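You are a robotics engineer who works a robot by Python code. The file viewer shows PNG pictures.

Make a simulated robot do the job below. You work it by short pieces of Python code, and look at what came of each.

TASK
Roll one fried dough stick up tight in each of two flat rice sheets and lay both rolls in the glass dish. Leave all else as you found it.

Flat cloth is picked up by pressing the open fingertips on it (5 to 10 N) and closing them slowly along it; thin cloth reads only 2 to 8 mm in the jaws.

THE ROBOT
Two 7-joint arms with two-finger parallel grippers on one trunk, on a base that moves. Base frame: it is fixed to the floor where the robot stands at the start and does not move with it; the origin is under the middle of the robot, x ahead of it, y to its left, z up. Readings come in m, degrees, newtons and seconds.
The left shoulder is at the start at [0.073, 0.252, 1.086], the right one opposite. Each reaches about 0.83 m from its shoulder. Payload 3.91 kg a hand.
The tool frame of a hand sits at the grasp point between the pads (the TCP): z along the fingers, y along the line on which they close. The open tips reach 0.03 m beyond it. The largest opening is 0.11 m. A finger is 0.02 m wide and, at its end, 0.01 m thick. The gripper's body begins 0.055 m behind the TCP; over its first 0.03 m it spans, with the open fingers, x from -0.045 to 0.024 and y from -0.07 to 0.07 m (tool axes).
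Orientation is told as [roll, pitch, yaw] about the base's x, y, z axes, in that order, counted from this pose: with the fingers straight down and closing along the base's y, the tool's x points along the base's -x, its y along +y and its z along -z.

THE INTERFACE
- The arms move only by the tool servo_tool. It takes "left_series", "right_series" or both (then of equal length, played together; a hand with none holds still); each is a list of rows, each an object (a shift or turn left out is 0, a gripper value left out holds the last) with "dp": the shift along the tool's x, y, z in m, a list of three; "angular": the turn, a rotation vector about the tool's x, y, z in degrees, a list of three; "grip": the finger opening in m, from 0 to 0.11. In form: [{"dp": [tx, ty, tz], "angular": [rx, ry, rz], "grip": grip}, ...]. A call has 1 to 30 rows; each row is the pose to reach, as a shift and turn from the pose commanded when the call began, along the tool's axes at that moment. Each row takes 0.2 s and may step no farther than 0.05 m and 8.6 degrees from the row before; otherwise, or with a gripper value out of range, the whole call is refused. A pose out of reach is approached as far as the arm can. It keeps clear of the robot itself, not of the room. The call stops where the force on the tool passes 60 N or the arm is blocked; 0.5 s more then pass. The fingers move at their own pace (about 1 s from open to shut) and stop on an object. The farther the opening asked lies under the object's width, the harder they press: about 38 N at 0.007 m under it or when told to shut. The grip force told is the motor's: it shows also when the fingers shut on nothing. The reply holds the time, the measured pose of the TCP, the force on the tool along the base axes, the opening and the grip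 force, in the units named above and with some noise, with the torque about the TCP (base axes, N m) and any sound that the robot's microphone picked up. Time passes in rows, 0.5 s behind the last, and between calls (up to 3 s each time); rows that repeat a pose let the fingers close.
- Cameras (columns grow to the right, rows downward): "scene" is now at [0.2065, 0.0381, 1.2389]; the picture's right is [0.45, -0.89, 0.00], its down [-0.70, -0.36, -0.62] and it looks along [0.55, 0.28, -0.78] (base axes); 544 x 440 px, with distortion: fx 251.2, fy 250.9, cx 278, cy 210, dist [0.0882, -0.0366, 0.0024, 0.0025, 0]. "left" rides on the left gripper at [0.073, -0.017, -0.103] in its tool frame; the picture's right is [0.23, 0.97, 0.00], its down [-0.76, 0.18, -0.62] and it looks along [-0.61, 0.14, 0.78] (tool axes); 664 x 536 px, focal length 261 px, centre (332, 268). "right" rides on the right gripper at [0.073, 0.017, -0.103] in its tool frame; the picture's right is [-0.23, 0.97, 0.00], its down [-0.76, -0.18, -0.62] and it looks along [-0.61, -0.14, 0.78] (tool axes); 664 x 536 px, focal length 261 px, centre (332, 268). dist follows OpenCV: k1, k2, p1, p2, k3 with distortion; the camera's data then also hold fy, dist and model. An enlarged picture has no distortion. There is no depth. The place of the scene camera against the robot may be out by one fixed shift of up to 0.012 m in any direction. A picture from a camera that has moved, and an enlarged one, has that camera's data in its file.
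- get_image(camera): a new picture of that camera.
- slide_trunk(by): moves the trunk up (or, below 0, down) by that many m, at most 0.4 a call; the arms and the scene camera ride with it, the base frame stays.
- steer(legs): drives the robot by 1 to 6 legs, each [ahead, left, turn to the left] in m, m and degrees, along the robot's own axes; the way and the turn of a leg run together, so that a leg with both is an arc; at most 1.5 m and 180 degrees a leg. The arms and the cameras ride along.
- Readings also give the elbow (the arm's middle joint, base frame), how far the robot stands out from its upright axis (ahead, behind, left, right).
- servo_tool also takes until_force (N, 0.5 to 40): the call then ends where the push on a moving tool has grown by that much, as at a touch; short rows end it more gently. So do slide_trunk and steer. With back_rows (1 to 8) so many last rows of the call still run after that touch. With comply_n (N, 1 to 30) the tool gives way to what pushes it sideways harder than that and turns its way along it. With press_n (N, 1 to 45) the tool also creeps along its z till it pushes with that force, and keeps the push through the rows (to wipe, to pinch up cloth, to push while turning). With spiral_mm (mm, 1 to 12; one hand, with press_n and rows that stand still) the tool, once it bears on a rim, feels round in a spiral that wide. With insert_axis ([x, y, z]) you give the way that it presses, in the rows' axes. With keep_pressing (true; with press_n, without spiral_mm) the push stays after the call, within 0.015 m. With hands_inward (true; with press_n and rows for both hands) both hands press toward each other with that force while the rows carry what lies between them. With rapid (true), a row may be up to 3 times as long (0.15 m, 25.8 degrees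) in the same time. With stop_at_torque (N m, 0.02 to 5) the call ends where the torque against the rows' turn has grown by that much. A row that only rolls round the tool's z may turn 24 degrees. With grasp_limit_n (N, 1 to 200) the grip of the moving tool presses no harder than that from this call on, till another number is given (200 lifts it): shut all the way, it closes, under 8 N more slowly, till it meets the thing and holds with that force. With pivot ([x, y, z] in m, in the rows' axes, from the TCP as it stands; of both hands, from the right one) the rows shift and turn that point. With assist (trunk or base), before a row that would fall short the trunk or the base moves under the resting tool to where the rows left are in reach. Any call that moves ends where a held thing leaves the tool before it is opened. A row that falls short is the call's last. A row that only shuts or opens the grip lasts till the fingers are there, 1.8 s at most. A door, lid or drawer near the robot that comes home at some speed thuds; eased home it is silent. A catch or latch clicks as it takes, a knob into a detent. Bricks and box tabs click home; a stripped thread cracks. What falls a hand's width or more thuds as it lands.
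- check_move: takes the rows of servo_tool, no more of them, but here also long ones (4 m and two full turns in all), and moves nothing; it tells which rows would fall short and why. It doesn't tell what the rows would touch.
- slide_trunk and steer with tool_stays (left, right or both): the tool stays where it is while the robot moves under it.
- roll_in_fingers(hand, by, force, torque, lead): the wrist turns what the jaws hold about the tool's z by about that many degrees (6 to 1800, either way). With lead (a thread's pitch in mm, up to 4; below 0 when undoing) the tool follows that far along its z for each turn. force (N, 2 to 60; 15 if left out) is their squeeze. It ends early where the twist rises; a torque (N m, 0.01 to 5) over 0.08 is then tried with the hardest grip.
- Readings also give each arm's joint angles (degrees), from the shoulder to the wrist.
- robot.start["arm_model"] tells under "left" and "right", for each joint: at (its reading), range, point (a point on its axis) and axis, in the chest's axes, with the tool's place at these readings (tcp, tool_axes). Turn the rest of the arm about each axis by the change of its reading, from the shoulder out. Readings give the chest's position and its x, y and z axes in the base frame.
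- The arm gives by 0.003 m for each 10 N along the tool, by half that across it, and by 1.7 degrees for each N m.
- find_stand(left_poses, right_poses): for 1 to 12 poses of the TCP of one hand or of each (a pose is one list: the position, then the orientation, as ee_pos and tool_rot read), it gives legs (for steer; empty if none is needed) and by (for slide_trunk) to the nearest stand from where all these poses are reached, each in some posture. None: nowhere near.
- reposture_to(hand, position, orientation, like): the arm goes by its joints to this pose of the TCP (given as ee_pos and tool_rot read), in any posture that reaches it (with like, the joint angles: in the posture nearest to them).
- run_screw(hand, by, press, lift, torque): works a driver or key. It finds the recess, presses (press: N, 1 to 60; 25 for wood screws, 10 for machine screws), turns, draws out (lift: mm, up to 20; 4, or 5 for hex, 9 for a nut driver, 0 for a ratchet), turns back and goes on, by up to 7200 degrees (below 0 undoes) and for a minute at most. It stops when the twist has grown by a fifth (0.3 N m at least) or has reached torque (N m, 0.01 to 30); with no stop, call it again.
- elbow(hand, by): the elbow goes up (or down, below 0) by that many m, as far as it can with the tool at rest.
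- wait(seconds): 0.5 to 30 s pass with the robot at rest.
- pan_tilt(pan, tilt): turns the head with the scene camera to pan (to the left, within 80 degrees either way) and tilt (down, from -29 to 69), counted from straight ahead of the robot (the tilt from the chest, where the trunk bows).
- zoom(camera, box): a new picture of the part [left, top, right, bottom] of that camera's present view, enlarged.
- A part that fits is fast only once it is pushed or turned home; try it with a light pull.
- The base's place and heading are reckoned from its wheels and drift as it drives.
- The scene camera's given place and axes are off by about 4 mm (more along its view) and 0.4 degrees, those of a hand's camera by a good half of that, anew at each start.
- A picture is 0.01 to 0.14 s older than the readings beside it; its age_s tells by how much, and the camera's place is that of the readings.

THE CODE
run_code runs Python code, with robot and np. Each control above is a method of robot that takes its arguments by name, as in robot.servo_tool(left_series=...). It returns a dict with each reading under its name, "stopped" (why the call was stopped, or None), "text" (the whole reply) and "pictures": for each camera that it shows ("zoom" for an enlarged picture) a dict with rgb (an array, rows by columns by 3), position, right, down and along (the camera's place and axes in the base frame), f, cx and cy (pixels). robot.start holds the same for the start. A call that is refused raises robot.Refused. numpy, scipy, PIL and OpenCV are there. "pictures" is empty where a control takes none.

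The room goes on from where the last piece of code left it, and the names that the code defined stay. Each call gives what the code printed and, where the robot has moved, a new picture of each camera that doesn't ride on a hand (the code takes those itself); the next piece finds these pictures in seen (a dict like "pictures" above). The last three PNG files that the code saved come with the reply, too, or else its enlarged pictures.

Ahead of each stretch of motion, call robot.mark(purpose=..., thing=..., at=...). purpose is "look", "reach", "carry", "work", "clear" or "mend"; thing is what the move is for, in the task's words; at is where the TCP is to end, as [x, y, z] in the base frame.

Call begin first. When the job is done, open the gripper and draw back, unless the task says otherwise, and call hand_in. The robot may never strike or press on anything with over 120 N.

Request:
begin()

```text
The code runs in /workdir/runs/start0.
time: 0.0
left_ee_pos: [0.3956, 0.1733, 1.0959]
left_tool_rot: [-0.1, -0.1, 0.0]
left_wrist_force: [0.3, 0.4, -0.2]
left_ft_torque: [-0.01, -0.01, -0.03]
left_finger_gap: 0.1099
left_grip_force: 0.0
left_joint angles: [144.4, 42.8, -80.4, 116.6, 117.8, -104.2, 78.9]
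left_elbow: [0.3141, 0.4568, 1.1972]
right_ee_pos: [0.4002, -0.2524, 1.0961]
right_tool_rot: [0.0, -0.1, -0.1]
right_wrist_force: [-0.1, -0.6, -0.5]
right_ft_torque: [0.01, 0.0, 0.02]
right_finger_gap: 0.1102
right_grip_force: 0.0
right_joint angles: [9.3, 135.0, 43.1, 117.8, 132.3, -81.6, 50.0]
right_elbow: [0.1861, -0.4741, 1.3094]
trunk travel left (down, up): [-0.35, 0.164]
robot x, y, heading: [0.0018, 0.0005, 0.1]
stands out: [0.452, 0.306, 0.524, 0.552]
chest position: [0.0566, 0.0002, 1.0958]
chest axes: [[0.8595, 0.0, -0.5112], [0.0, 1.0, 0.0], [0.5112, 0.0, 0.8595]]
head pan, tilt: [27.0, 51.5]
at 0 s; pictures: scene
```

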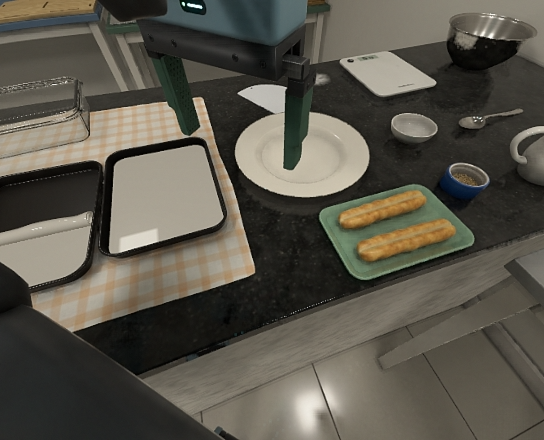

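```python
import json
print({k:v for k,v in robot.start.items() if k not in ('pictures','text')})
p=robot.start['pictures']['scene']
print({k:v for k,v in p.items() if k!='rgb'})
from PIL import Image
for c in ['left','right']:
    r=robot.get_image(camera=c)
    pp=r['pictures'][c]
    print({k:v for k,v in pp.items() if k!='rgb'})
    Image.fromarray(pp['rgb']).save(f'{c}0.png')
r=robot.zoom(camera='scene',box=[0,60,280,340])
Image.fromarray(r['pictures']['zoom']['rgb']).save('z0.png')
print(r['text'])
```

```text
{'stopped': None, 'time': 0.0, 'left_ee_pos': [0.3956, 0.1733, 1.0959], 'left_tool_rot': [-0.1, -0.1, 0.0], 'left_wrist_force': [0.3, 0.4, -0.2], 'left_ft_torque': [-0.01, -0.01, -0.03], 'left_finger_gap': 0.1099, 'left_grip_force': 0.0, 'left_joint angles': [144.4, 42.8, -80.4, 116.6, 117.8, -104.2, 78.9], 'left_elbow': [0.3141, 0.4568, 1.1972], 'right_ee_pos': [0.4002, -0.2524, 1.0961], 'right_tool_rot': [0.0, -0.1, -0.1], 'right_wrist_force': [-0.1, -0.6, -0.5], 'right_ft_torque': [0.01, 0.0, 0.02], 'right_finger_gap': 0.1102, 'right_grip_force': 0.0, 'right_joint angles': [9.3, 135.0, 43.1, 117.8, 132.3, -81.6, 50.0], 'right_elbow': [0.1861, -0.4741, 1.3094], 'trunk travel left (down, up)': [-0.35, 0.164], 'robot x, y, heading': [0.0018, 0.0005, 0.1], 'stands out': [0.452, 0.306, 0.524, 0.552], 'chest position': [0.0566, 0.0002, 1.0958], 'chest axes': [[0.8595, 0.0, -0.5112], [0.0, 1.0, 0.0], [0.5112, 0.0, 0.8595]], 'head pan, tilt': [27.0, 51.5], 'arm_model': {'left': {'at': [144.45, 42.77, -80.44, 116.61, 117.83, -104.15, 78.86], 'range': [[-66.0, 170.0], [-23.0, 147.0], [-147.0, 147.0], [2.0, 144.0], [-164.0, 164.0], [-115.0, 115.0], [-172.0, 172.0]], 'point': [[0.02, 0.182, 0.0], [0.02, 0.252, 0.0], [0.0626, 0.3198, 0.0596], [0.1697, 0.4563, 0.218],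 [0.1881, 0.3713, 0.2727], [0.1956, 0.1725, 0.3366], [0.2237, 0.1725, 0.2894]], 'axis': [[0.0, -1.0, 0.0], [-0.8136, 0.0, 0.5814], [-0.4268, -0.6791, -0.5972], [0.8679, -0.122, -0.4816], [-0.0361, 0.9514, -0.306], [-0.8433, -0.1933, -0.5014], [-0.5111, 0.0, 0.8595]], 'slides': [False, False, False, False, False, False, False], 'tcp': [0.2927, 0.1725, 0.1733], 'tool_axes': [[-0.8595, 0.0, -0.5111], [0.0, 1.0, 0.0], [0.5111, 0.0, -0.8595]]}, 'right': {'at': [9.28, 134.99, 43.08, 117.8, 132.35, -81.6, 50.0], 'range': [[-66.0, 170.0], [-23.0, 147.0], [-147.0, 147.0], [2.0, 144.0], [-164.0, 164.0], [-115.0, 115.0], [-172.0, 172.0]], 'point': [[0.02, -0.182, 0.0], [0.02, -0.252, 0.0], [0.0086, -0.3226, 0.0697], [0.0014, -0.4729, 0.25], [0.0685, -0.4105, 0.2966], [0.1984, -0.2523, 0.3384], [0.2265, -0.2523, 0.2912]], 'axis': [[0.0, -1.0, 0.0], [-0.9869, 0.0, -0.1612], [-0.114, -0.7072, 0.6977], [-0.7574, 0.5164, 0.3997], [0.6219, 0.757, 0.2004], [0.6573, -0.6437, 0.3918], [0.5119, -0.0001, -0.859]], 'slides': [False, False, False, False, False, False, False], 'tcp': [0.2956, -0.2523, 0.1752], 'tool_axes': [[-0.859, 0.0012, -0.5119], [0.0011, 1.0, 0.0005], [0.5119, -0.0001, -0.859]]}}}
{'position': array([0.2065, 0.0381, 1.2389]), 'right': array([ 0.4543, -0.8909,  0.    ]), 'down': array([-0.6974, -0.3556, -0.6223]), 'along': array([ 0.5544,  0.2827, -0.7828]), 'f': 251.2, 'cx': 278.0, 'cy': 210.0, 'fy': 250.9, 'dist': array([ 0.0882, -0.0366,  0.0024,  0.0025,  0.    ]), 'model': 'radial', 'age_s': 0.04}
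{'position': array([0.324 , 0.1548, 1.1964]), 'right': array([-0.2269,  0.9739,  0.001 ]), 'down': array([0.7615, 0.1768, 0.6236]), 'along': array([ 0.6071,  0.1423, -0.7817]), 'f': 261.0, 'cx': 332.0, 'cy': 268.0, 'age_s': 0.032}
{'position': array([ 0.3276, -0.235 ,  1.1981]), 'right': array([ 2.288e-01,  9.735e-01, -8.000e-04]), 'down': array([ 0.7599, -0.178 ,  0.6252]), 'along': array([ 0.6084, -0.1437, -0.7805]), 'f': 261.0, 'cx': 332.0, 'cy': 268.0, 'age_s': 0.025}
1.61 times; it has an f, cx and cy of its own
at 0 s; pictures: left0.png, right0.png, z0.png
```

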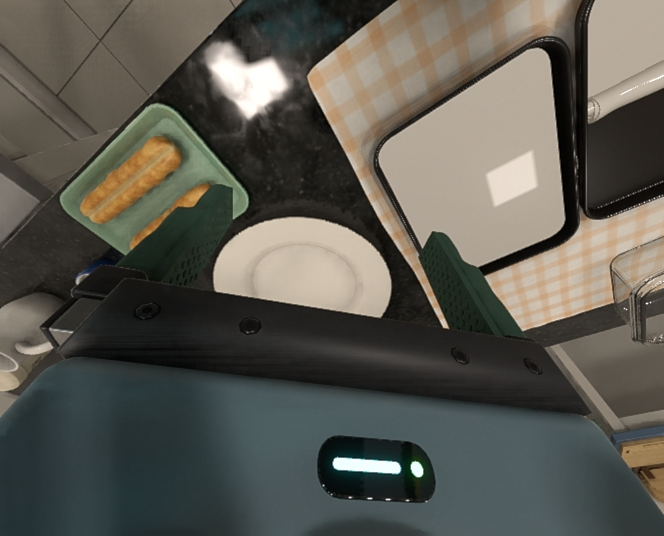

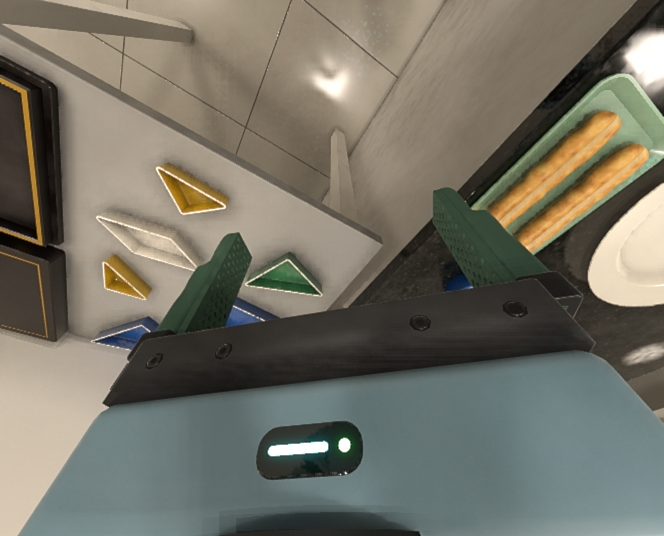

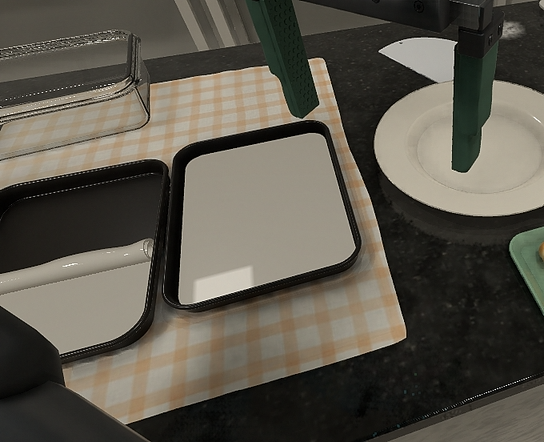

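```python
robot.mark(purpose='look',thing='rice sheets and glass dish',at=[0.3956,0.1733,1.0959])
r=robot.pan_tilt(pan=55,tilt=45)
print(r['text'])
```

```text
time: 1.3
left_ee_pos: [0.3956, 0.1733, 1.0959]
left_tool_rot: [-0.1, -0.1, 0.0]
left_wrist_force: [-0.5, 0.9, 0.3]
left_ft_torque: [-0.01, -0.03, 0.01]
left_finger_gap: 0.1099
left_grip_force: 0.0
left_joint angles: [144.4, 42.8, -80.4, 116.6, 117.8, -104.2, 78.9]
left_elbow: [0.3141, 0.4568, 1.1972]
right_ee_pos: [0.4002, -0.2524, 1.0961]
right_tool_rot: [0.0, 0.0, -0.1]
right_wrist_force: [0.6, 0.6, -0.1]
right_ft_torque: [0.0, 0.01, 0.01]
right_finger_gap: 0.1102
right_grip_force: 0.1
right_joint angles: [9.3, 135.0, 43.1, 117.8, 132.4, -81.6, 50.0]
right_elbow: [0.1861, -0.4741, 1.3094]
trunk travel left (down, up): [-0.35, 0.164]
robot x, y, heading: [0.0018, 0.0005, 0.1]
stands out: [0.452, 0.306, 0.524, 0.552]
chest position: [0.0566, 0.0002, 1.0958]
chest axes: [[0.8595, 0.0, -0.5112], [0.0, 1.0, 0.0], [0.5112, 0.0, 0.8595]]
head pan, tilt: [54.9, 45.0]
at 1 s; pictures: scene
```

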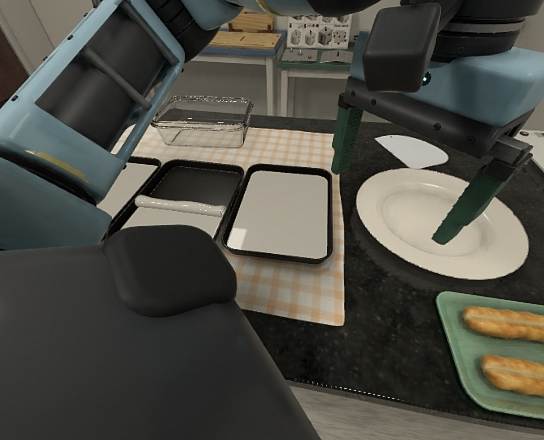

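```python
import cv2
from scipy.spatial.transform import Rotation as Rot
S0=robot.start['pictures']['scene']; S1=seen['scene']
L0=robot.get_image(camera='left')['pictures']['left']
R0=robot.get_image(camera='right')['pictures']['right']
def ray(p,u,v):
    f=p['f']; fy=p.get('fy',f)
    if 'dist' in p and p['dist'] is not None:
        K=np.array([[f,0,p['cx']],[0,fy,p['cy']],[0,0,1.]])
        x,y=cv2.undistortPoints(np.array([[[u,v]]],float),K,np.array(p['dist']))[0,0]
    else:
        x=(u-p['cx'])/f;y=(v-p['cy'])/fy
    d=np.array(p['along'])+x*np.array(p['right'])+y*np.array(p['down'])
    return np.array(p['position']),d/np.linalg.norm(d)
def onz(p,u,v,z):
    o,d=ray(p,u,v); return o+d*(z-o[2])/d[2]
def tri(*obs):
    A=np.zeros((3,3));b=np.zeros(3);rs=[]
    for p,u,v in obs:
        o,d=ray(p,u,v);M=np.eye(3)-np.outer(d,d);A+=M;b+=M@o;rs.append((o,M))
    x=np.linalg.solve(A,b)
    return x,[round(float(np.linalg.norm(M@(x-o))),4) for o,M in rs]
def proj(p,X):
    X=np.atleast_2d(np.array(X,float))-np.array(p['position'])
    c=np.stack([X@np.array(p['right']),X@np.array(p['down']),X@np.array(p['along'])],1)
    f=p['f']; fy=p.get('fy',f)
    K=np.array([[f,0,p['cx']],[0,fy,p['cy']],[0,0,1.]])
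    d=np.array(p['dist']) if p.get('dist') is not None else np.zeros(5)
    return cv2.projectPoints(c,np.zeros(3),np.zeros(3),K,d)[0][:,0]
def zm(cam,box,name):
    z=robot.zoom(camera=cam,box=box)['pictures']['zoom']
    Image.fromarray(z['rgb']).save(name); return z
np.set_printoptions(precision=4,suppress=True)
print(tri((S0,255,272),(S1,344,325),(L0,307,76)))
Z1=zm('scene',[90,80,270,260],'z1.png')
Z2=zm('scene',[200,140,360,290],'z2.png')
Z3=zm('left',[480,0,664,230],'z3.png')
```

```text
(array([0.3375, 0.1371, 0.8887]), [0.0054, 0.0022, 0.0043])
at 1 s; pictures: z1.png, z2.png, z3.png
```

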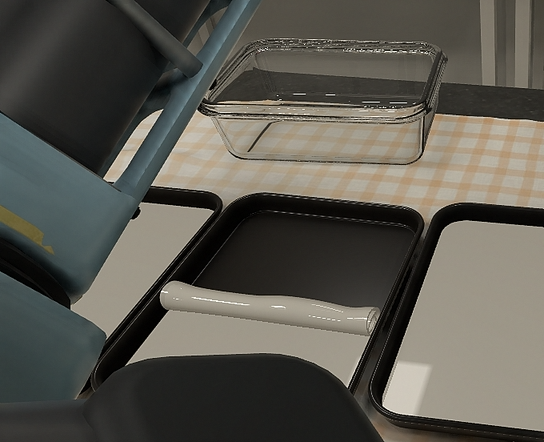

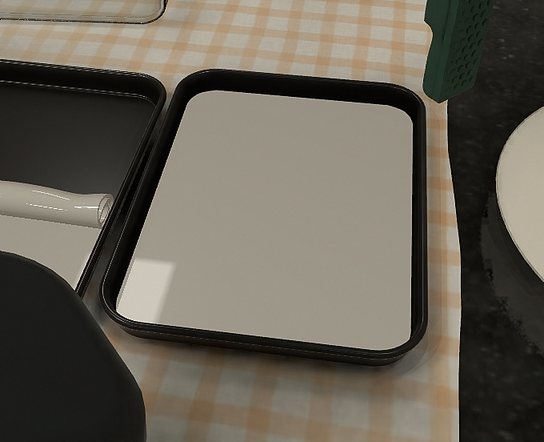

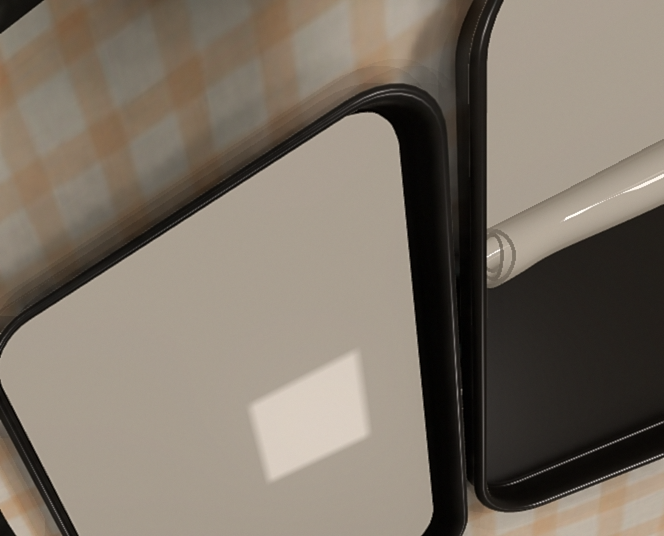

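```python
def ortho(p,z,x0,x1,y0,y1,res=0.001,th=0.0,org=(0,0)):
    # picture: up = +a (heading th), left = +b
    a=np.arange(x1,x0,-res); b=np.arange(y1,y0,-res)
    A,B=np.meshgrid(a,b,indexing='ij')
    c,s=np.cos(np.radians(th)),np.sin(np.radians(th))
    X=np.stack([org[0]+c*A-s*B,org[1]+s*A+c*B,np.full_like(A,z)],-1).reshape(-1,3)
    Xc=X-np.array(p['position'])
    cx=Xc@np.array(p['right']);cy=Xc@np.array(p['down']);cz=Xc@np.array(p['along'])
    ok=cz>0.02; x=cx/np.maximum(cz,0.02);y=cy/np.maximum(cz,0.02)
    if p.get('dist') is not None:
        k1,k2,p1,p2,k3=p['dist'];r2=x*x+y*y;ok&=r2<2.2
        g=1+k1*r2+k2*r2**2+k3*r2**3
        x,y=x*g+2*p1*x*y+p2*(r2+2*x*x),y*g+p1*(r2+2*y*y)+2*p2*x*y
    u=(p['f']*x+p['cx']);v=(p.get('fy',p['f'])*y+p['cy']);u[~ok]=-10
    return cv2.remap(p['rgb'],u.reshape(A.shape).astype(np.float32),v.reshape(A.shape).astype(np.float32),cv2.INTER_CUBIC)
for uv in [(140,378),(330,303),(500,238)]: print(onz(S0,*uv,0.888))
print(onz(S1,290,383,.888),onz(S1,540,428,.888))
print(tri((S0,203,97),(S1,338,135)))
# plate w/ sticks
print('stick ends',tri((S0,341,222),(L0,212,188)),tri((S0,359,254),(L0,170,143),(R0,612,118)),tri((S0,454,229),(L0,88,213)))
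ims=[ortho(p,0.888,-0.2,1.0,-0.4,0.9,0.002) for p in (S0,S1,L0)]
Image.fromarray(np.hstack(ims)).save('o.png')
```

```text
[0.1674 0.1942 0.888 ]
[0.343  0.0285 0.888 ]
[ 0.5637 -0.1702  0.888 ]
[0.237  0.1256 0.888 ] [ 0.4304 -0.0554  0.888 ]
(array([0.6992, 0.513 , 0.8943]), [0.0018, 0.0018])
stick ends (array([0.4573, 0.0544, 0.9209]), [0.0021, 0.0021]) (array([0.4254, 0.0135, 0.9124]), [0.0059, 0.0024, 0.0063]) (array([ 0.5325, -0.1003,  0.9066]), [0.0003, 0.0003])
at 1 s; pictures: o.png
```

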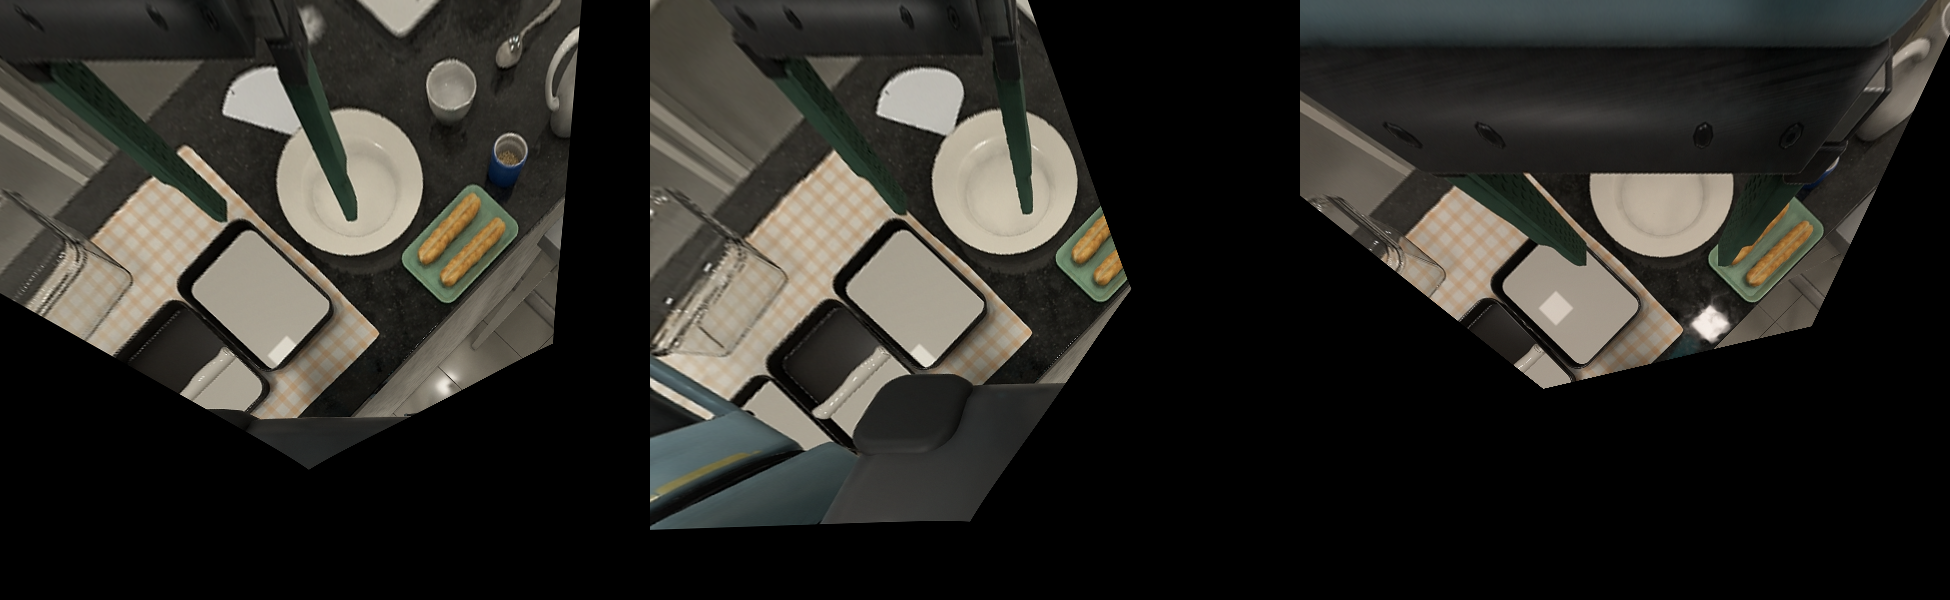

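```python
TH=47.5
def grid(im,x0,x1,y0,y1,res,step=0.1):
    im=im.copy()
    for a in np.arange(np.ceil(x0/step)*step,x1,step):
        r=int(round((x1-a)/res)); cv2.line(im,(0,r),(im.shape[1],r),(0,255,255),1); cv2.putText(im,f'{a:.2f}',(2,r-2),0,0.4,(255,255,0),1)
    for b in np.arange(np.ceil(y0/step)*step,y1,step):
        c=int(round((y1-b)/res)); cv2.line(im,(c,0),(c,im.shape[0]),(0,255,255),1); cv2.putText(im,f'{b:.2f}',(c+2,12),0,0.4,(255,255,0),1)
    return im
B=(0.1,1.0,-0.8,0.7)
ims=[grid(ortho(p,0.888,*B,0.0015,TH),*B,0.0015) for p in (S0,S1)]
Image.fromarray(np.vstack(ims)).save('o.png')
Z4=zm('scene',[360,110,470,200],'z4.png')
Z5=zm('right',[470,60,664,260],'z5.png')
```

```text
at 1 s; pictures: o.png, z4.png, z5.png
```

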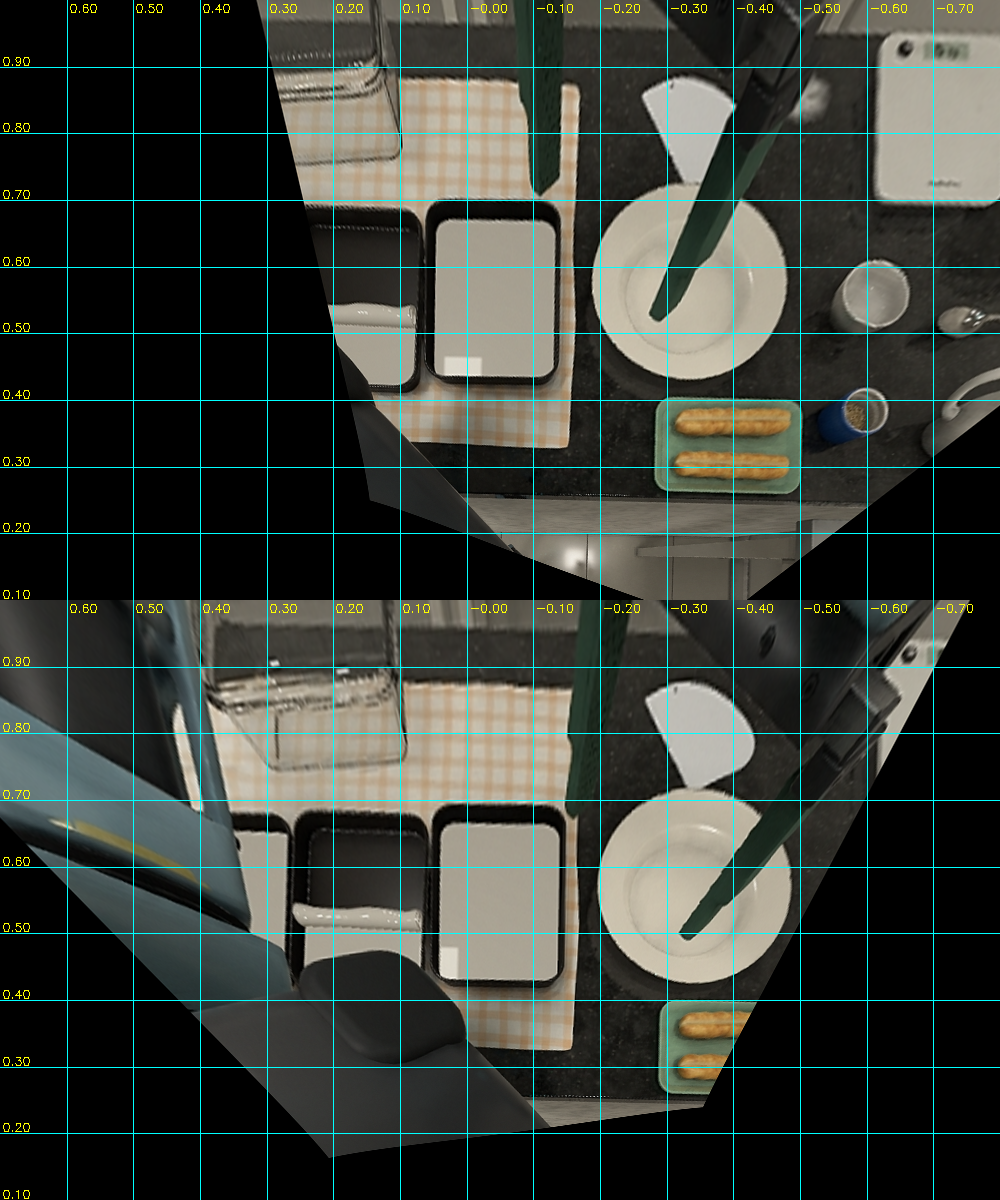

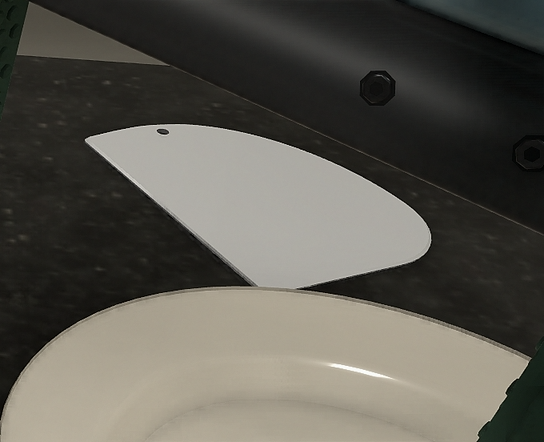

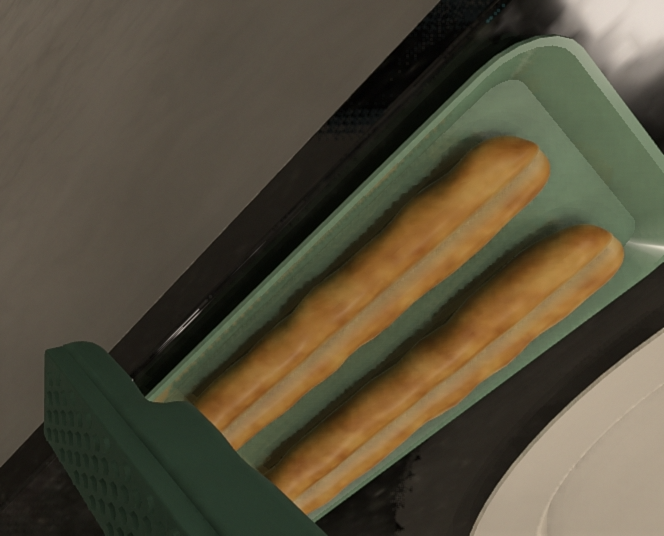

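```python
robot.mark(purpose='look',thing='floor in front of the counter',at=[0.3956,0.1733,1.0959])
r=robot.pan_tilt(pan=0,tilt=69)
print(r['head pan, tilt'])
S2=r['pictures']['scene']
print({k:v for k,v in S2.items() if k!='rgb'})
```

```text
[0.1, 68.7]
Traceback (most recent call last):
  File "code6", line 5, in <module>
    S2=r['pictures']['scene']
       ~~~~~~~~~~~~~^^^^^^^^^
KeyError: 'scene'
at 3 s; pictures: scene
```

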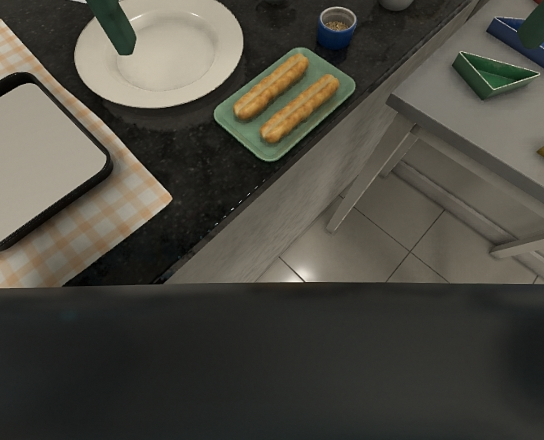

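```python
S2=seen['scene']
def Rz(t):
    c,s=np.cos(np.radians(t)),np.sin(np.radians(t));return np.array([[c,-s,0],[s,c,0],[0,0,1.]])
def toC(X): return Rz(-TH)@np.array(X)
def toB(X): return Rz(TH)@np.array(X)
print('floor line',toC(onz(S2,258,282,0)),toC(onz(S2,330,207,0)),toC(onz(S0,200,412,0)),toC(onz(S0,314,363,0)),toC(onz(R0,330,200,0)),toC(onz(R0,440,20,0)))
x,e=tri((S2,388,96),(R0,382,238),(S0,514,260));print('side table corner',toC(x),e)
x,e=tri((S2,172,201),(S0,255,272),(S1,344,325),(L0,307,76));print('cloth corner',toC(x),e)
def pose(a,b,z,yaw): return list(toB([a,b,z]))+[0,0,TH+yaw]
r=robot.find_stand(left_poses=[pose(0.43,0.02,0.92,90),pose(0.66,0.02,0.92,90)],right_poses=[pose(0.43,-0.09,0.92,-90),pose(0.66,-0.09,0.92,-90),pose(0.33,-0.39,0.92,-90)])
print(r['text'])
r=robot.find_stand(left_poses=[pose(0.43,0.02,0.92,-90),pose(0.66,0.02,0.92,-90)],right_poses=[pose(0.43,-0.09,0.92,90),pose(0.66,-0.09,0.92,90),pose(0.33,-0.39,0.92,90)])
print(r['text'])
Z6=zm('scene',[200,30,370,170],'z6.png')
```

```text
floor line [ 0.2775 -0.1647  0.    ] [ 0.2641 -0.6874  0.    ] [0.2892 0.1413 0.    ] [ 0.277  -0.3261  0.    ] [ 0.3005 -0.8729  0.    ] [ 0.3119 -0.136   0.    ]
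side table corner [ 0.227  -0.5547  0.8493] [0.005, 0.0035, 0.0038]
cloth corner [ 0.3269 -0.1526  0.8992] [0.0074, 0.0027, 0.0047, 0.0075]
legs: None
by: None
legs: None
by: None
at 3 s; pictures: scene, z6.png
```

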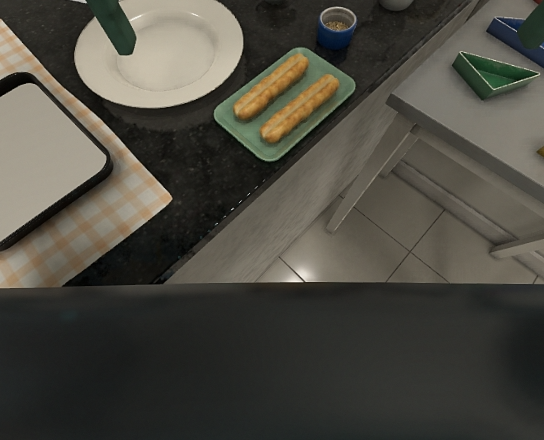

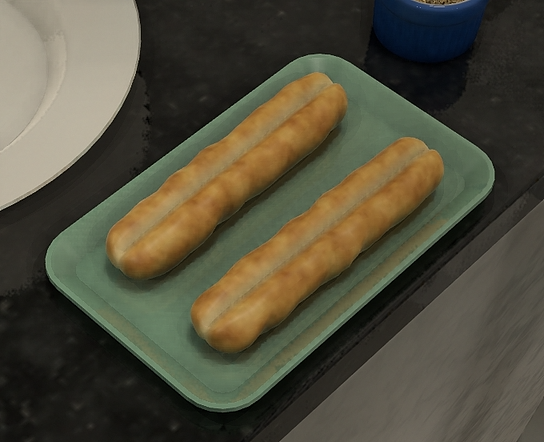

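```python
Za=zm('left',[500,25,610,115],'za.png')
Zb=zm('left',[510,170,620,260],'zb.png')
Zc=zm('scene',[0,60,140,260],'zc.png')
```

```text
at 3 s; pictures: za.png, zb.png, zc.png
```

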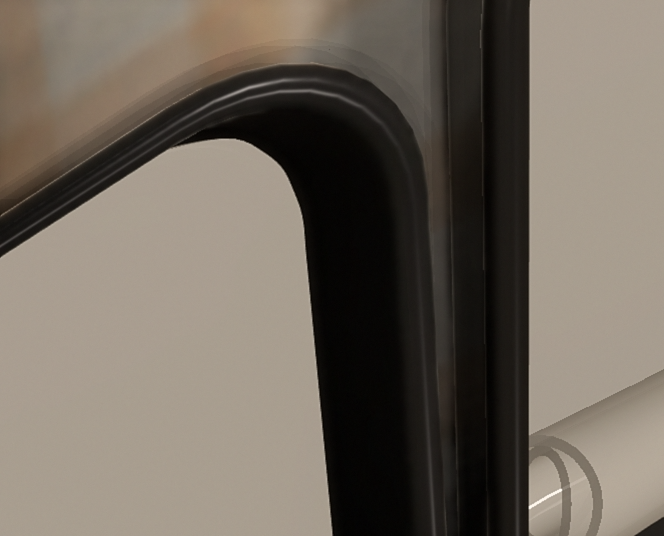

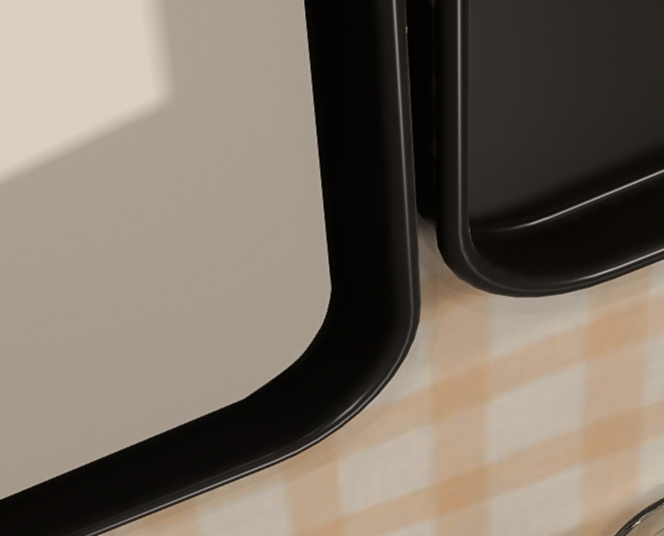

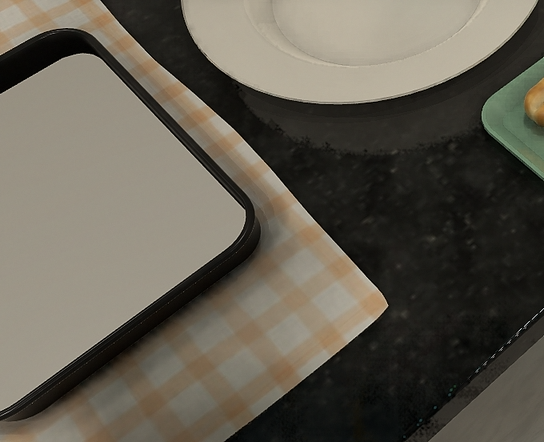

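```python
def gam(im,g=0.45): return (255*(im/255.)**g).astype(np.uint8)
Image.fromarray(np.hstack([gam(Za['rgb']),gam(Zb['rgb'])])).save('a.png')
Image.fromarray(np.hstack([gam(Z2['rgb']),gam(Z1['rgb'])])).save('b.png')
AM=robot.start['arm_model']
def fk(h,q,full=False):
    m=AM[h];R=np.eye(3);t=np.zeros(3);pts=[];axs=[]
    for i in range(7):
        p=np.array(m['point'][i]);ax=np.array(m['axis'][i]);ax=ax/np.linalg.norm(ax)
        pts.append(R@p+t);axs.append(R@ax)
        Ri=Rot.from_rotvec(ax*np.radians(q[i]-m['at'][i])).as_matrix()
        t=R@(p-Ri@p)+t;R=R@Ri
    P=R@np.array(m['tcp'])+t;T=R@np.array(m['tool_axes']).T
    return (P,T,np.array(pts),np.array(axs)) if full else (P,T)
cp=np.array(robot.start['chest position']);cR=np.array(robot.start['chest axes']).T
for h in ('left','right'):
    P,T,pts,axs=fk(h,AM[h]['at'],True);print(cR@P+cp,'\n',cR@T,'\n',(pts@cR.T+cp))
try:
    import mujoco; print('mj')
except Exception as e: print(e)
```

```text
[0.3968 0.1727 1.0951] 
 [[-1.      0.     -0.0001]
 [ 0.      1.      0.    ]
 [ 0.0001  0.     -1.    ]] 
 [[0.0738 0.1822 1.0856]
 [0.0738 0.2522 1.0856]
 [0.1409 0.32   1.115 ]
 [0.3139 0.4565 1.1964]
 [0.3577 0.3715 1.234 ]
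 [0.3968 0.1727 1.2851]
 [0.3968 0.1727 1.2302]]
[ 0.4002 -0.2521  1.0953] 
 [[-1.      0.0012  0.0009]
 [ 0.0012  1.     -0.0001]
 [-0.0009 -0.0001 -1.    ]] 
 [[ 0.0738 -0.1818  1.0856]
 [ 0.0738 -0.2518  1.0856]
 [ 0.0996 -0.3224  1.1513]
 [ 0.1856 -0.4727  1.31  ]
 [ 0.2671 -0.4103  1.3157]
 [ 0.4001 -0.2521  1.2852]
 [ 0.4001 -0.2521  1.2303]]
mj
at 3 s; pictures: a.png, b.png
```

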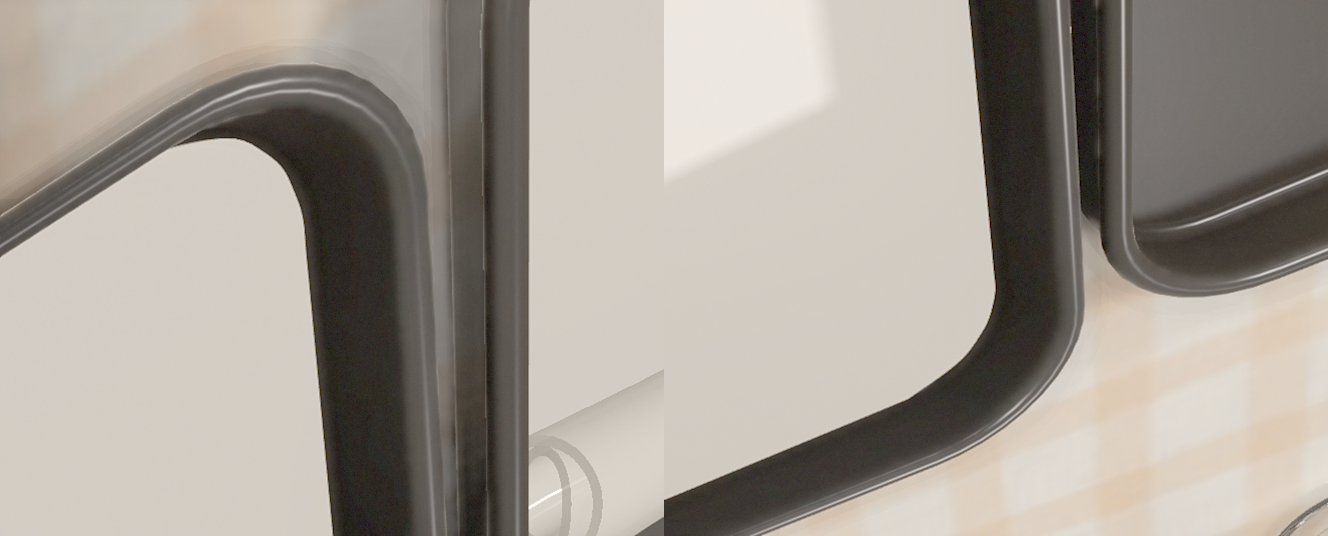

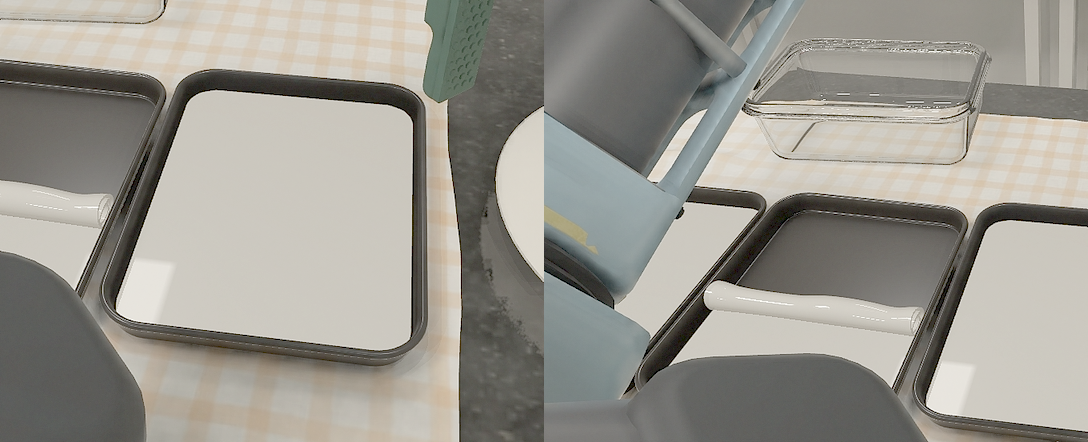

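```python
Zl=zm('left',[60,110,220,250],'zl.png')
B=(0.24,0.42,-0.52,-0.26)
ims=[grid(ortho(p,0.912,*B,0.0004,TH),*B,0.0004,0.02) for p in (Z6,Z5,Zl)]
Image.fromarray(np.hstack(ims)).save('o.png')
for p in (Z6,Z5,Zl): print(toC(p['position']))
```

```text
[ 0.1303 -0.142   1.2171]
[ 0.0481 -0.4003  1.1981]
[ 0.333  -0.1342  1.1964]
at 3 s; pictures: zl.png, o.png
```

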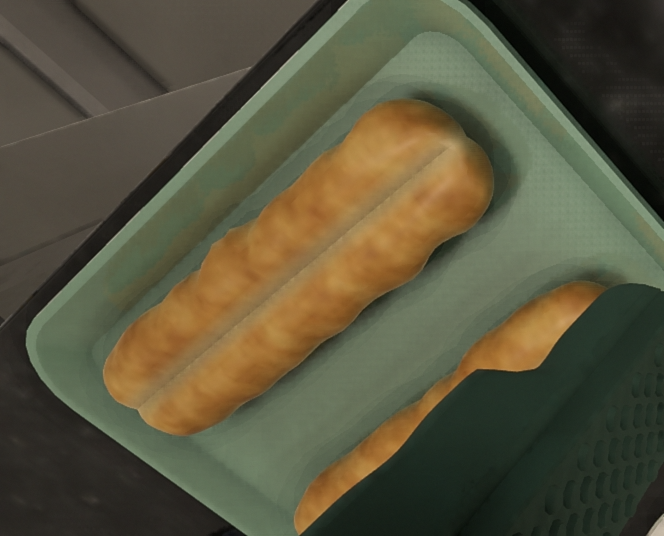

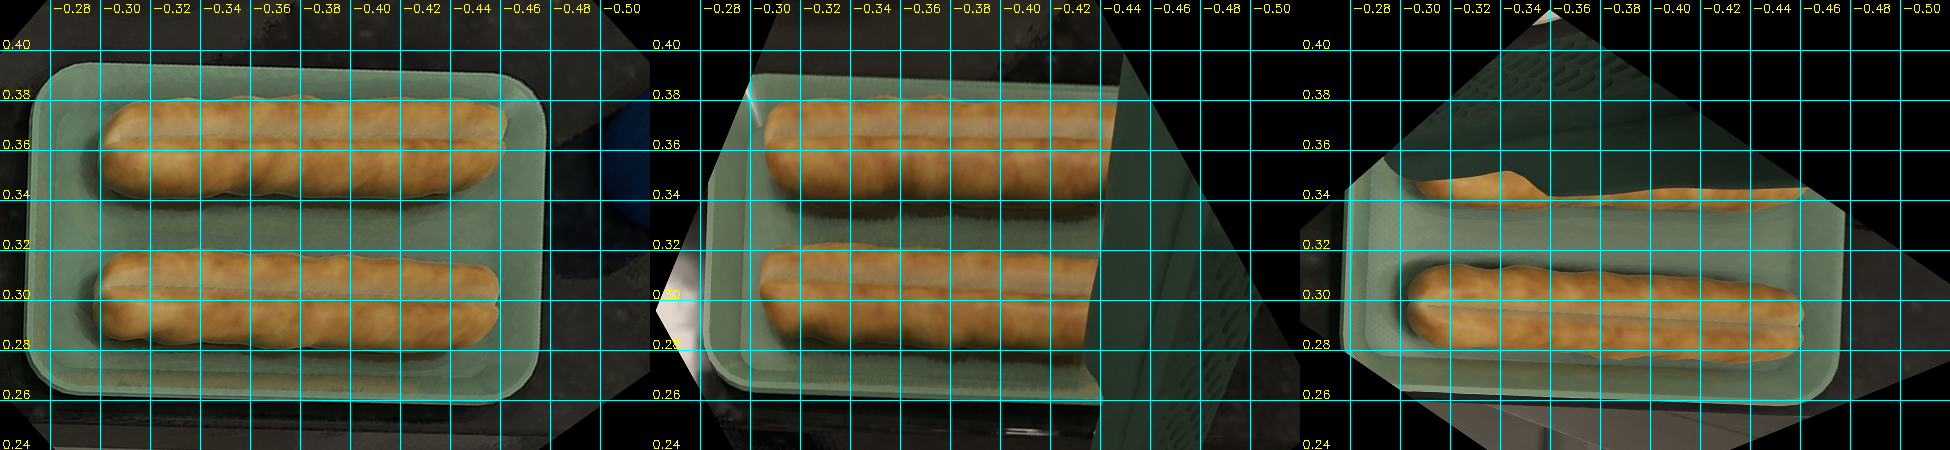

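```python
from scipy.optimize import least_squares
R_DOWN=np.diag([-1.,1,-1])
def rpy2R(rpy): return Rot.from_euler('xyz',rpy,degrees=True).as_matrix()@R_DOWN
def R2rpy(R): return Rot.from_matrix(R@R_DOWN.T).as_euler('xyz',degrees=True)
def Rx(t): return Rot.from_euler('x',t,degrees=True).as_matrix()
def Ry(t): return Rot.from_euler('y',t,degrees=True).as_matrix()
def ik(h,P,R,q0,cp=cp,cR=cR,w=0.002):
    lo,hi=np.array(AM[h]['range']).T
    Pc=cR.T@(np.array(P)-cp);Rc=cR.T@R;q0=np.clip(q0,lo+1,hi-1)
    def f(q):
        p,T=fk(h,q)
        return np.r_[(p-Pc)*100,Rot.from_matrix(T@Rc.T).as_rotvec()*20,(q-q0)*w]
    s=least_squares(f,q0,bounds=(lo,hi),max_nfev=60)
    e=f(s.x); P_,T_,pts,_=fk(h,s.x,True)
    return s.x,np.linalg.norm(e[:3])/100,np.degrees(np.linalg.norm(e[3:6])/20),cR@pts[3]+cp
for h,sg in (('left',1),('right',-1)):
  for yaw in (-90*sg,90*sg):
    q=np.array(AM[h]['at']);print(h,yaw)
    for a,tilt in [(0.5,0),(0.63,0),(0.63,-20),(0.55,15),(0.55,-35),(0.45,15),(0.45,-35)]:
        R=Ry(tilt)@Rz(yaw)@R_DOWN
        q,e1,e2,el=ik(h,[a,sg*0.055,0.935],R,q)
        print(a,tilt,np.round(q),round(e1,4),round(e2,1),el)
B=(0.35,0.95,-0.2,0.5)
ims=[grid(ortho(p,0.905,*B,0.001,TH),*B,0.001,0.05) for p in (S1,L0)]
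Image.fromarray(np.hstack(ims)).save('o.png')
```

```text
left -90
0.5 0 [127.  21. -91.  97.  96. -91. -15.] 0.0 0.0 [0.3933 0.3445 1.1183]
0.63 0 [126.   8. -92.  57.  95. -92. -41.] 0.0 0.0 [0.4065 0.2675 1.1129]
0.63 -20 [126.  16. -94.  80.  78. -80. -25.] 0.0 0.0 [0.4004 0.316  1.1165]
0.55 15 [ 123.   12.  -87.   69.  103. -102.  -32.] 0.0 0.0 [0.4051 0.2941 1.0982]
0.55 -35 [121.  24. -90. 110.  56. -88.  -3.] 0.0 0.0 [0.3903 0.3594 1.0887]
0.45 15 [ 116.   20.  -78.   97.  101. -104.  -11.] 0.0 0.0 [0.3954 0.3403 1.0629]
0.45 -35 [ 117.   24.  -86.  129.   55. -102.   10.] 0.0 0.0 [0.39   0.359  1.0695]
left 90
0.5 0 [132.  21. -97.  97. 100. -86. 165.] 0.0 0.0 [0.3901 0.3429 1.1439]
0.63 0 [128.   8. -98.  57. 100. -89. 139.] 0.0 0.0 [0.4052 0.2665 1.1265]
0.63 -20 [ 131.   16. -100.   80.   82.  -76.  156.] 0.0 0.0 [0.3983 0.3138 1.1366]
0.55 15 [126.  12. -93.  69. 108. -98. 147.] 0.0 0.0 [0.4041 0.2942 1.1146]
0.55 -35 [113.  23. -81. 110.  51. -94. 172.] 0.0 0.0 [0.3892 0.3566 1.0499]
0.45 15 [ 109.   19.  -70.   97.   96. -111.  170.] 0.0 0.0 [0.3937 0.3315 1.0307]
0.45 -35 [  96.   20.  -66.  129.   41. -115.  172.] 0.0053 2.3 [0.3702 0.3427 0.9606]
right 90
0.5 0 [-54. 147.  90. 108.  94. -82. -15.] 0.0361 9.7 [ 0.3681 -0.4079  1.1115]
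0.63 0 [-56. 147.  90.  92.  91. -73. -31.] 0.0706 18.4 [ 0.3688 -0.4079  1.1023]
0.63 -20 [-57. 147.  90.  99.  72. -70. -23.] 0.0528 13.3 [ 0.3691 -0.4079  1.0955]
0.55 15 [-55. 147.  90.  95. 105. -83. -26.] 0.0597 16.2 [ 0.3686 -0.4079  1.105 ]
0.55 -35 [-59. 147.  90. 117.  55. -79.  -5.] 0.0277 7.3 [ 0.3692 -0.4079  1.0866]
0.45 15 [-55. 147.  90. 108. 108. -85. -14.] 0.0357 9.7 [ 0.3683 -0.4079  1.1089]
0.45 -35 [-58. 147.  90. 133.  56. -89.   8.] 0.0239 6.5 [ 0.3692 -0.4079  1.0908]
right -90
0.5 0 [-54. 147.  90. 108.  94. -82. 165.] 0.0361 9.7 [ 0.3681 -0.4079  1.1115]
0.63 0 [-56. 147.  90.  92.  91. -73. 149.] 0.0706 18.4 [ 0.3688 -0.4079  1.1023]
0.63 -20 [-57. 147.  90.  99.  72. -70. 157.] 0.0528 13.3 [ 0.3691 -0.4079  1.0955]
0.55 15 [-55. 147.  90.  95. 105. -83. 154.] 0.0597 16.2 [ 0.3686 -0.4079  1.105 ]
0.55 -35 [-61. 147.  93. 116.  54. -81. 172.] 0.0278 7.4 [ 0.3691 -0.4079  1.0758]
0.45 15 [-55. 147.  90. 108. 108. -85. 166.] 0.0357 9.7 [ 0.3683 -0.4079  1.1089]
0.45 -35 [-66. 147. 100. 129.  57. -93. 172.] 0.0296 11.3 [ 0.3676 -0.4082  1.0559]
at 3 s; pictures: o.png
```

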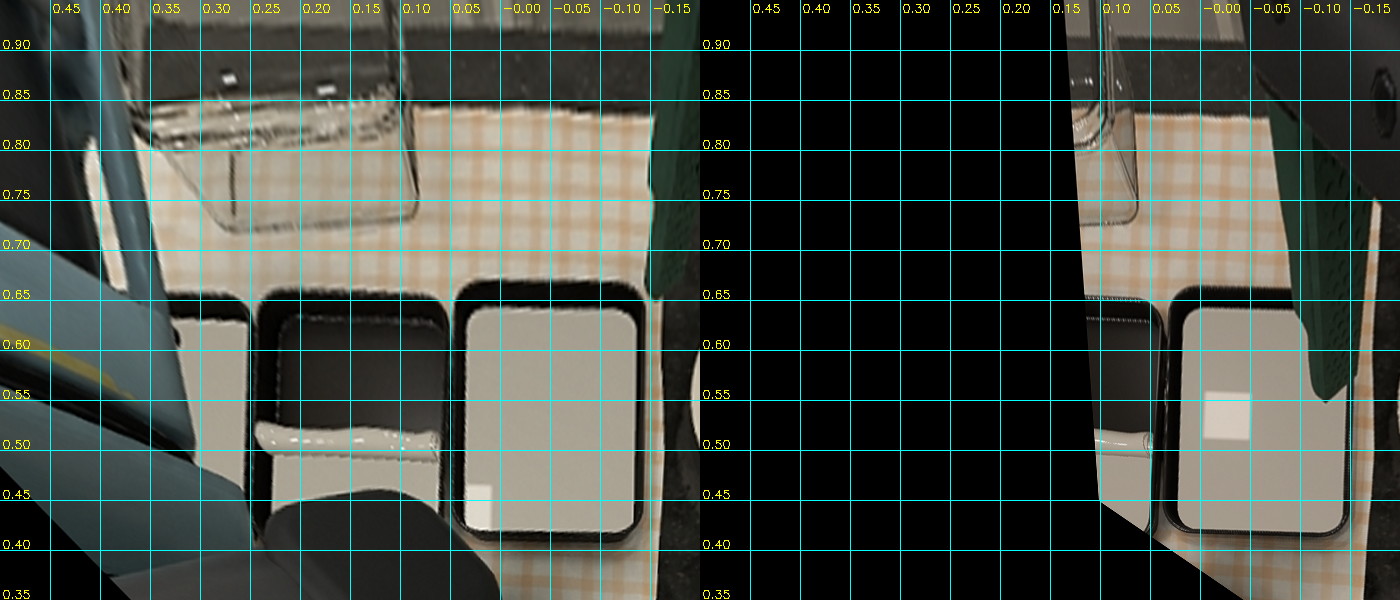

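```python
q=np.array([127,21,-91,97,96,-91,-15.])
for P in ([0.5,-0.055,0.935],[0.295,-0.333,1.03],[0.295,-0.333,0.935],[0.357,-0.333,0.935]):
    print(P,[np.round(x,3) for x in ik('right',P,Rz(90)@R_DOWN,q)])
robot.mark(purpose='reach',thing='stand facing the tray with the flat rice sheet',at=list(toB([0.40,-0.298,1.096])))
r=robot.steer(legs=[[0.0186,-0.042,47.4]])
print(r['text'])
r=robot.pan_tilt(pan=0,tilt=50)
```

```text
[0.5, -0.055, 0.935] [array([126.819,  21.243, -90.985,  96.523,  95.759, -90.571, -14.733]), np.float64(0.0), np.float64(0.0), array([ 0.393, -0.344,  1.119])]
[0.295, -0.333, 1.03] [array([ 140.229,   82.64 ,  -77.602,  140.974,  117.117, -107.324,
        -27.173]), np.float64(0.0), np.float64(0.002), array([ 0.139, -0.578,  1.115])]
[0.295, -0.333, 0.935] [array([127.593,  86.424, -87.026, 144.   , 100.59 , -95.9  , -31.783]), np.float64(0.009), np.float64(2.418), array([ 0.124, -0.582,  1.093])]
[0.357, -0.333, 0.935] [array([128.484,  79.172, -89.787, 135.789,  96.628, -94.404, -33.118]), np.float64(0.0), np.float64(0.002), array([ 0.165, -0.573,  1.098])]
time: 5.7
left_ee_pos: [0.1741, 0.3787, 1.0963]
left_tool_rot: [0.0, 0.0, 47.4]
left_wrist_force: [0.3, 0.0, 0.0]
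left_ft_torque: [-0.04, -0.02, -0.01]
left_finger_gap: 0.1099
left_grip_force: 0.0
left_joint angles: [144.4, 42.8, -80.4, 116.6, 117.8, -104.2, 78.9]
left_elbow: [-0.0903, 0.5116, 1.1965]
right_ee_pos: [0.4897, 0.0938, 1.0955]
right_tool_rot: [0.1, -0.2, 47.3]
right_wrist_force: [0.7, -0.8, 0.5]
right_ft_torque: [0.01, -0.01, 0.02]
right_finger_gap: 0.1102
right_grip_force: 0.0
right_joint angles: [9.3, 135.0, 43.1, 117.8, 132.4, -81.6, 50.0]
right_elbow: [0.5078, -0.2121, 1.3074]
trunk travel left (down, up): [-0.35, 0.164]
robot x, y, heading: [0.0332, -0.03, 47.2]
stands out: [0.451, 0.306, 0.524, 0.552]
chest position: [0.071, 0.0118, 1.0953]
chest axes: [[0.5818, 0.6328, -0.511], [-0.7362, 0.6768, 0.0], [0.3458, 0.3762, 0.8596]]
head pan, tilt: [0.1, 68.7]
at 7 s; pictures: scene
```

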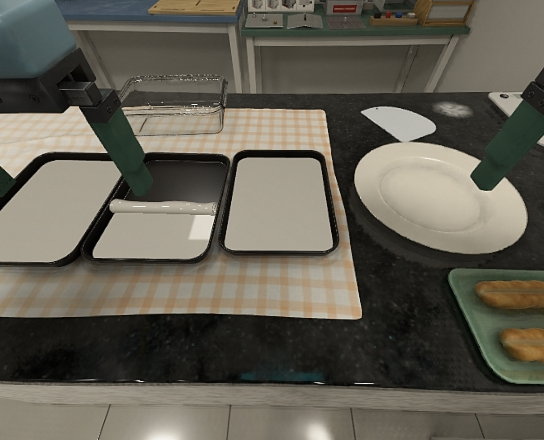

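```python
S3=seen['scene']
L1=robot.get_image(camera='left')['pictures']['left']
R1=robot.get_image(camera='right')['pictures']['right']
Image.fromarray(np.hstack([L1['rgb'],R1['rgb']])).save('a.png')
Z7=robot.zoom(camera='scene',box=[205,135,365,265])['pictures']['zoom']
Z8=robot.zoom(camera='right',box=[250,20,560,270])['pictures']['zoom']
Z9=robot.zoom(camera='left',box=[30,70,330,310])['pictures']['zoom']
B=(0.38,0.70,-0.18,0.08)
ims=[grid(gam(ortho(p,0.905,*B,0.0005,TH),0.6),*B,0.0005,0.02) for p in (Z7,Z9,L0)]
Image.fromarray(np.hstack(ims)).save('o.png')
B=(0.24,0.42,-0.52,-0.26)
ims=[grid(ortho(p,0.918,*B,0.0004,TH),*B,0.0004,0.02) for p in (Z8,Z5,Zl)]
Image.fromarray(np.hstack(ims)).save('o2.png')
for p in (Z7,Z8,Z9): print(toC(p['position']))
```

```text
[ 0.2178 -0.0445  1.241 ]
[ 0.3276 -0.2804  1.1987]
[0.3257 0.1103 1.198 ]
at 7 s; pictures: a.png, o.png, o2.png
```

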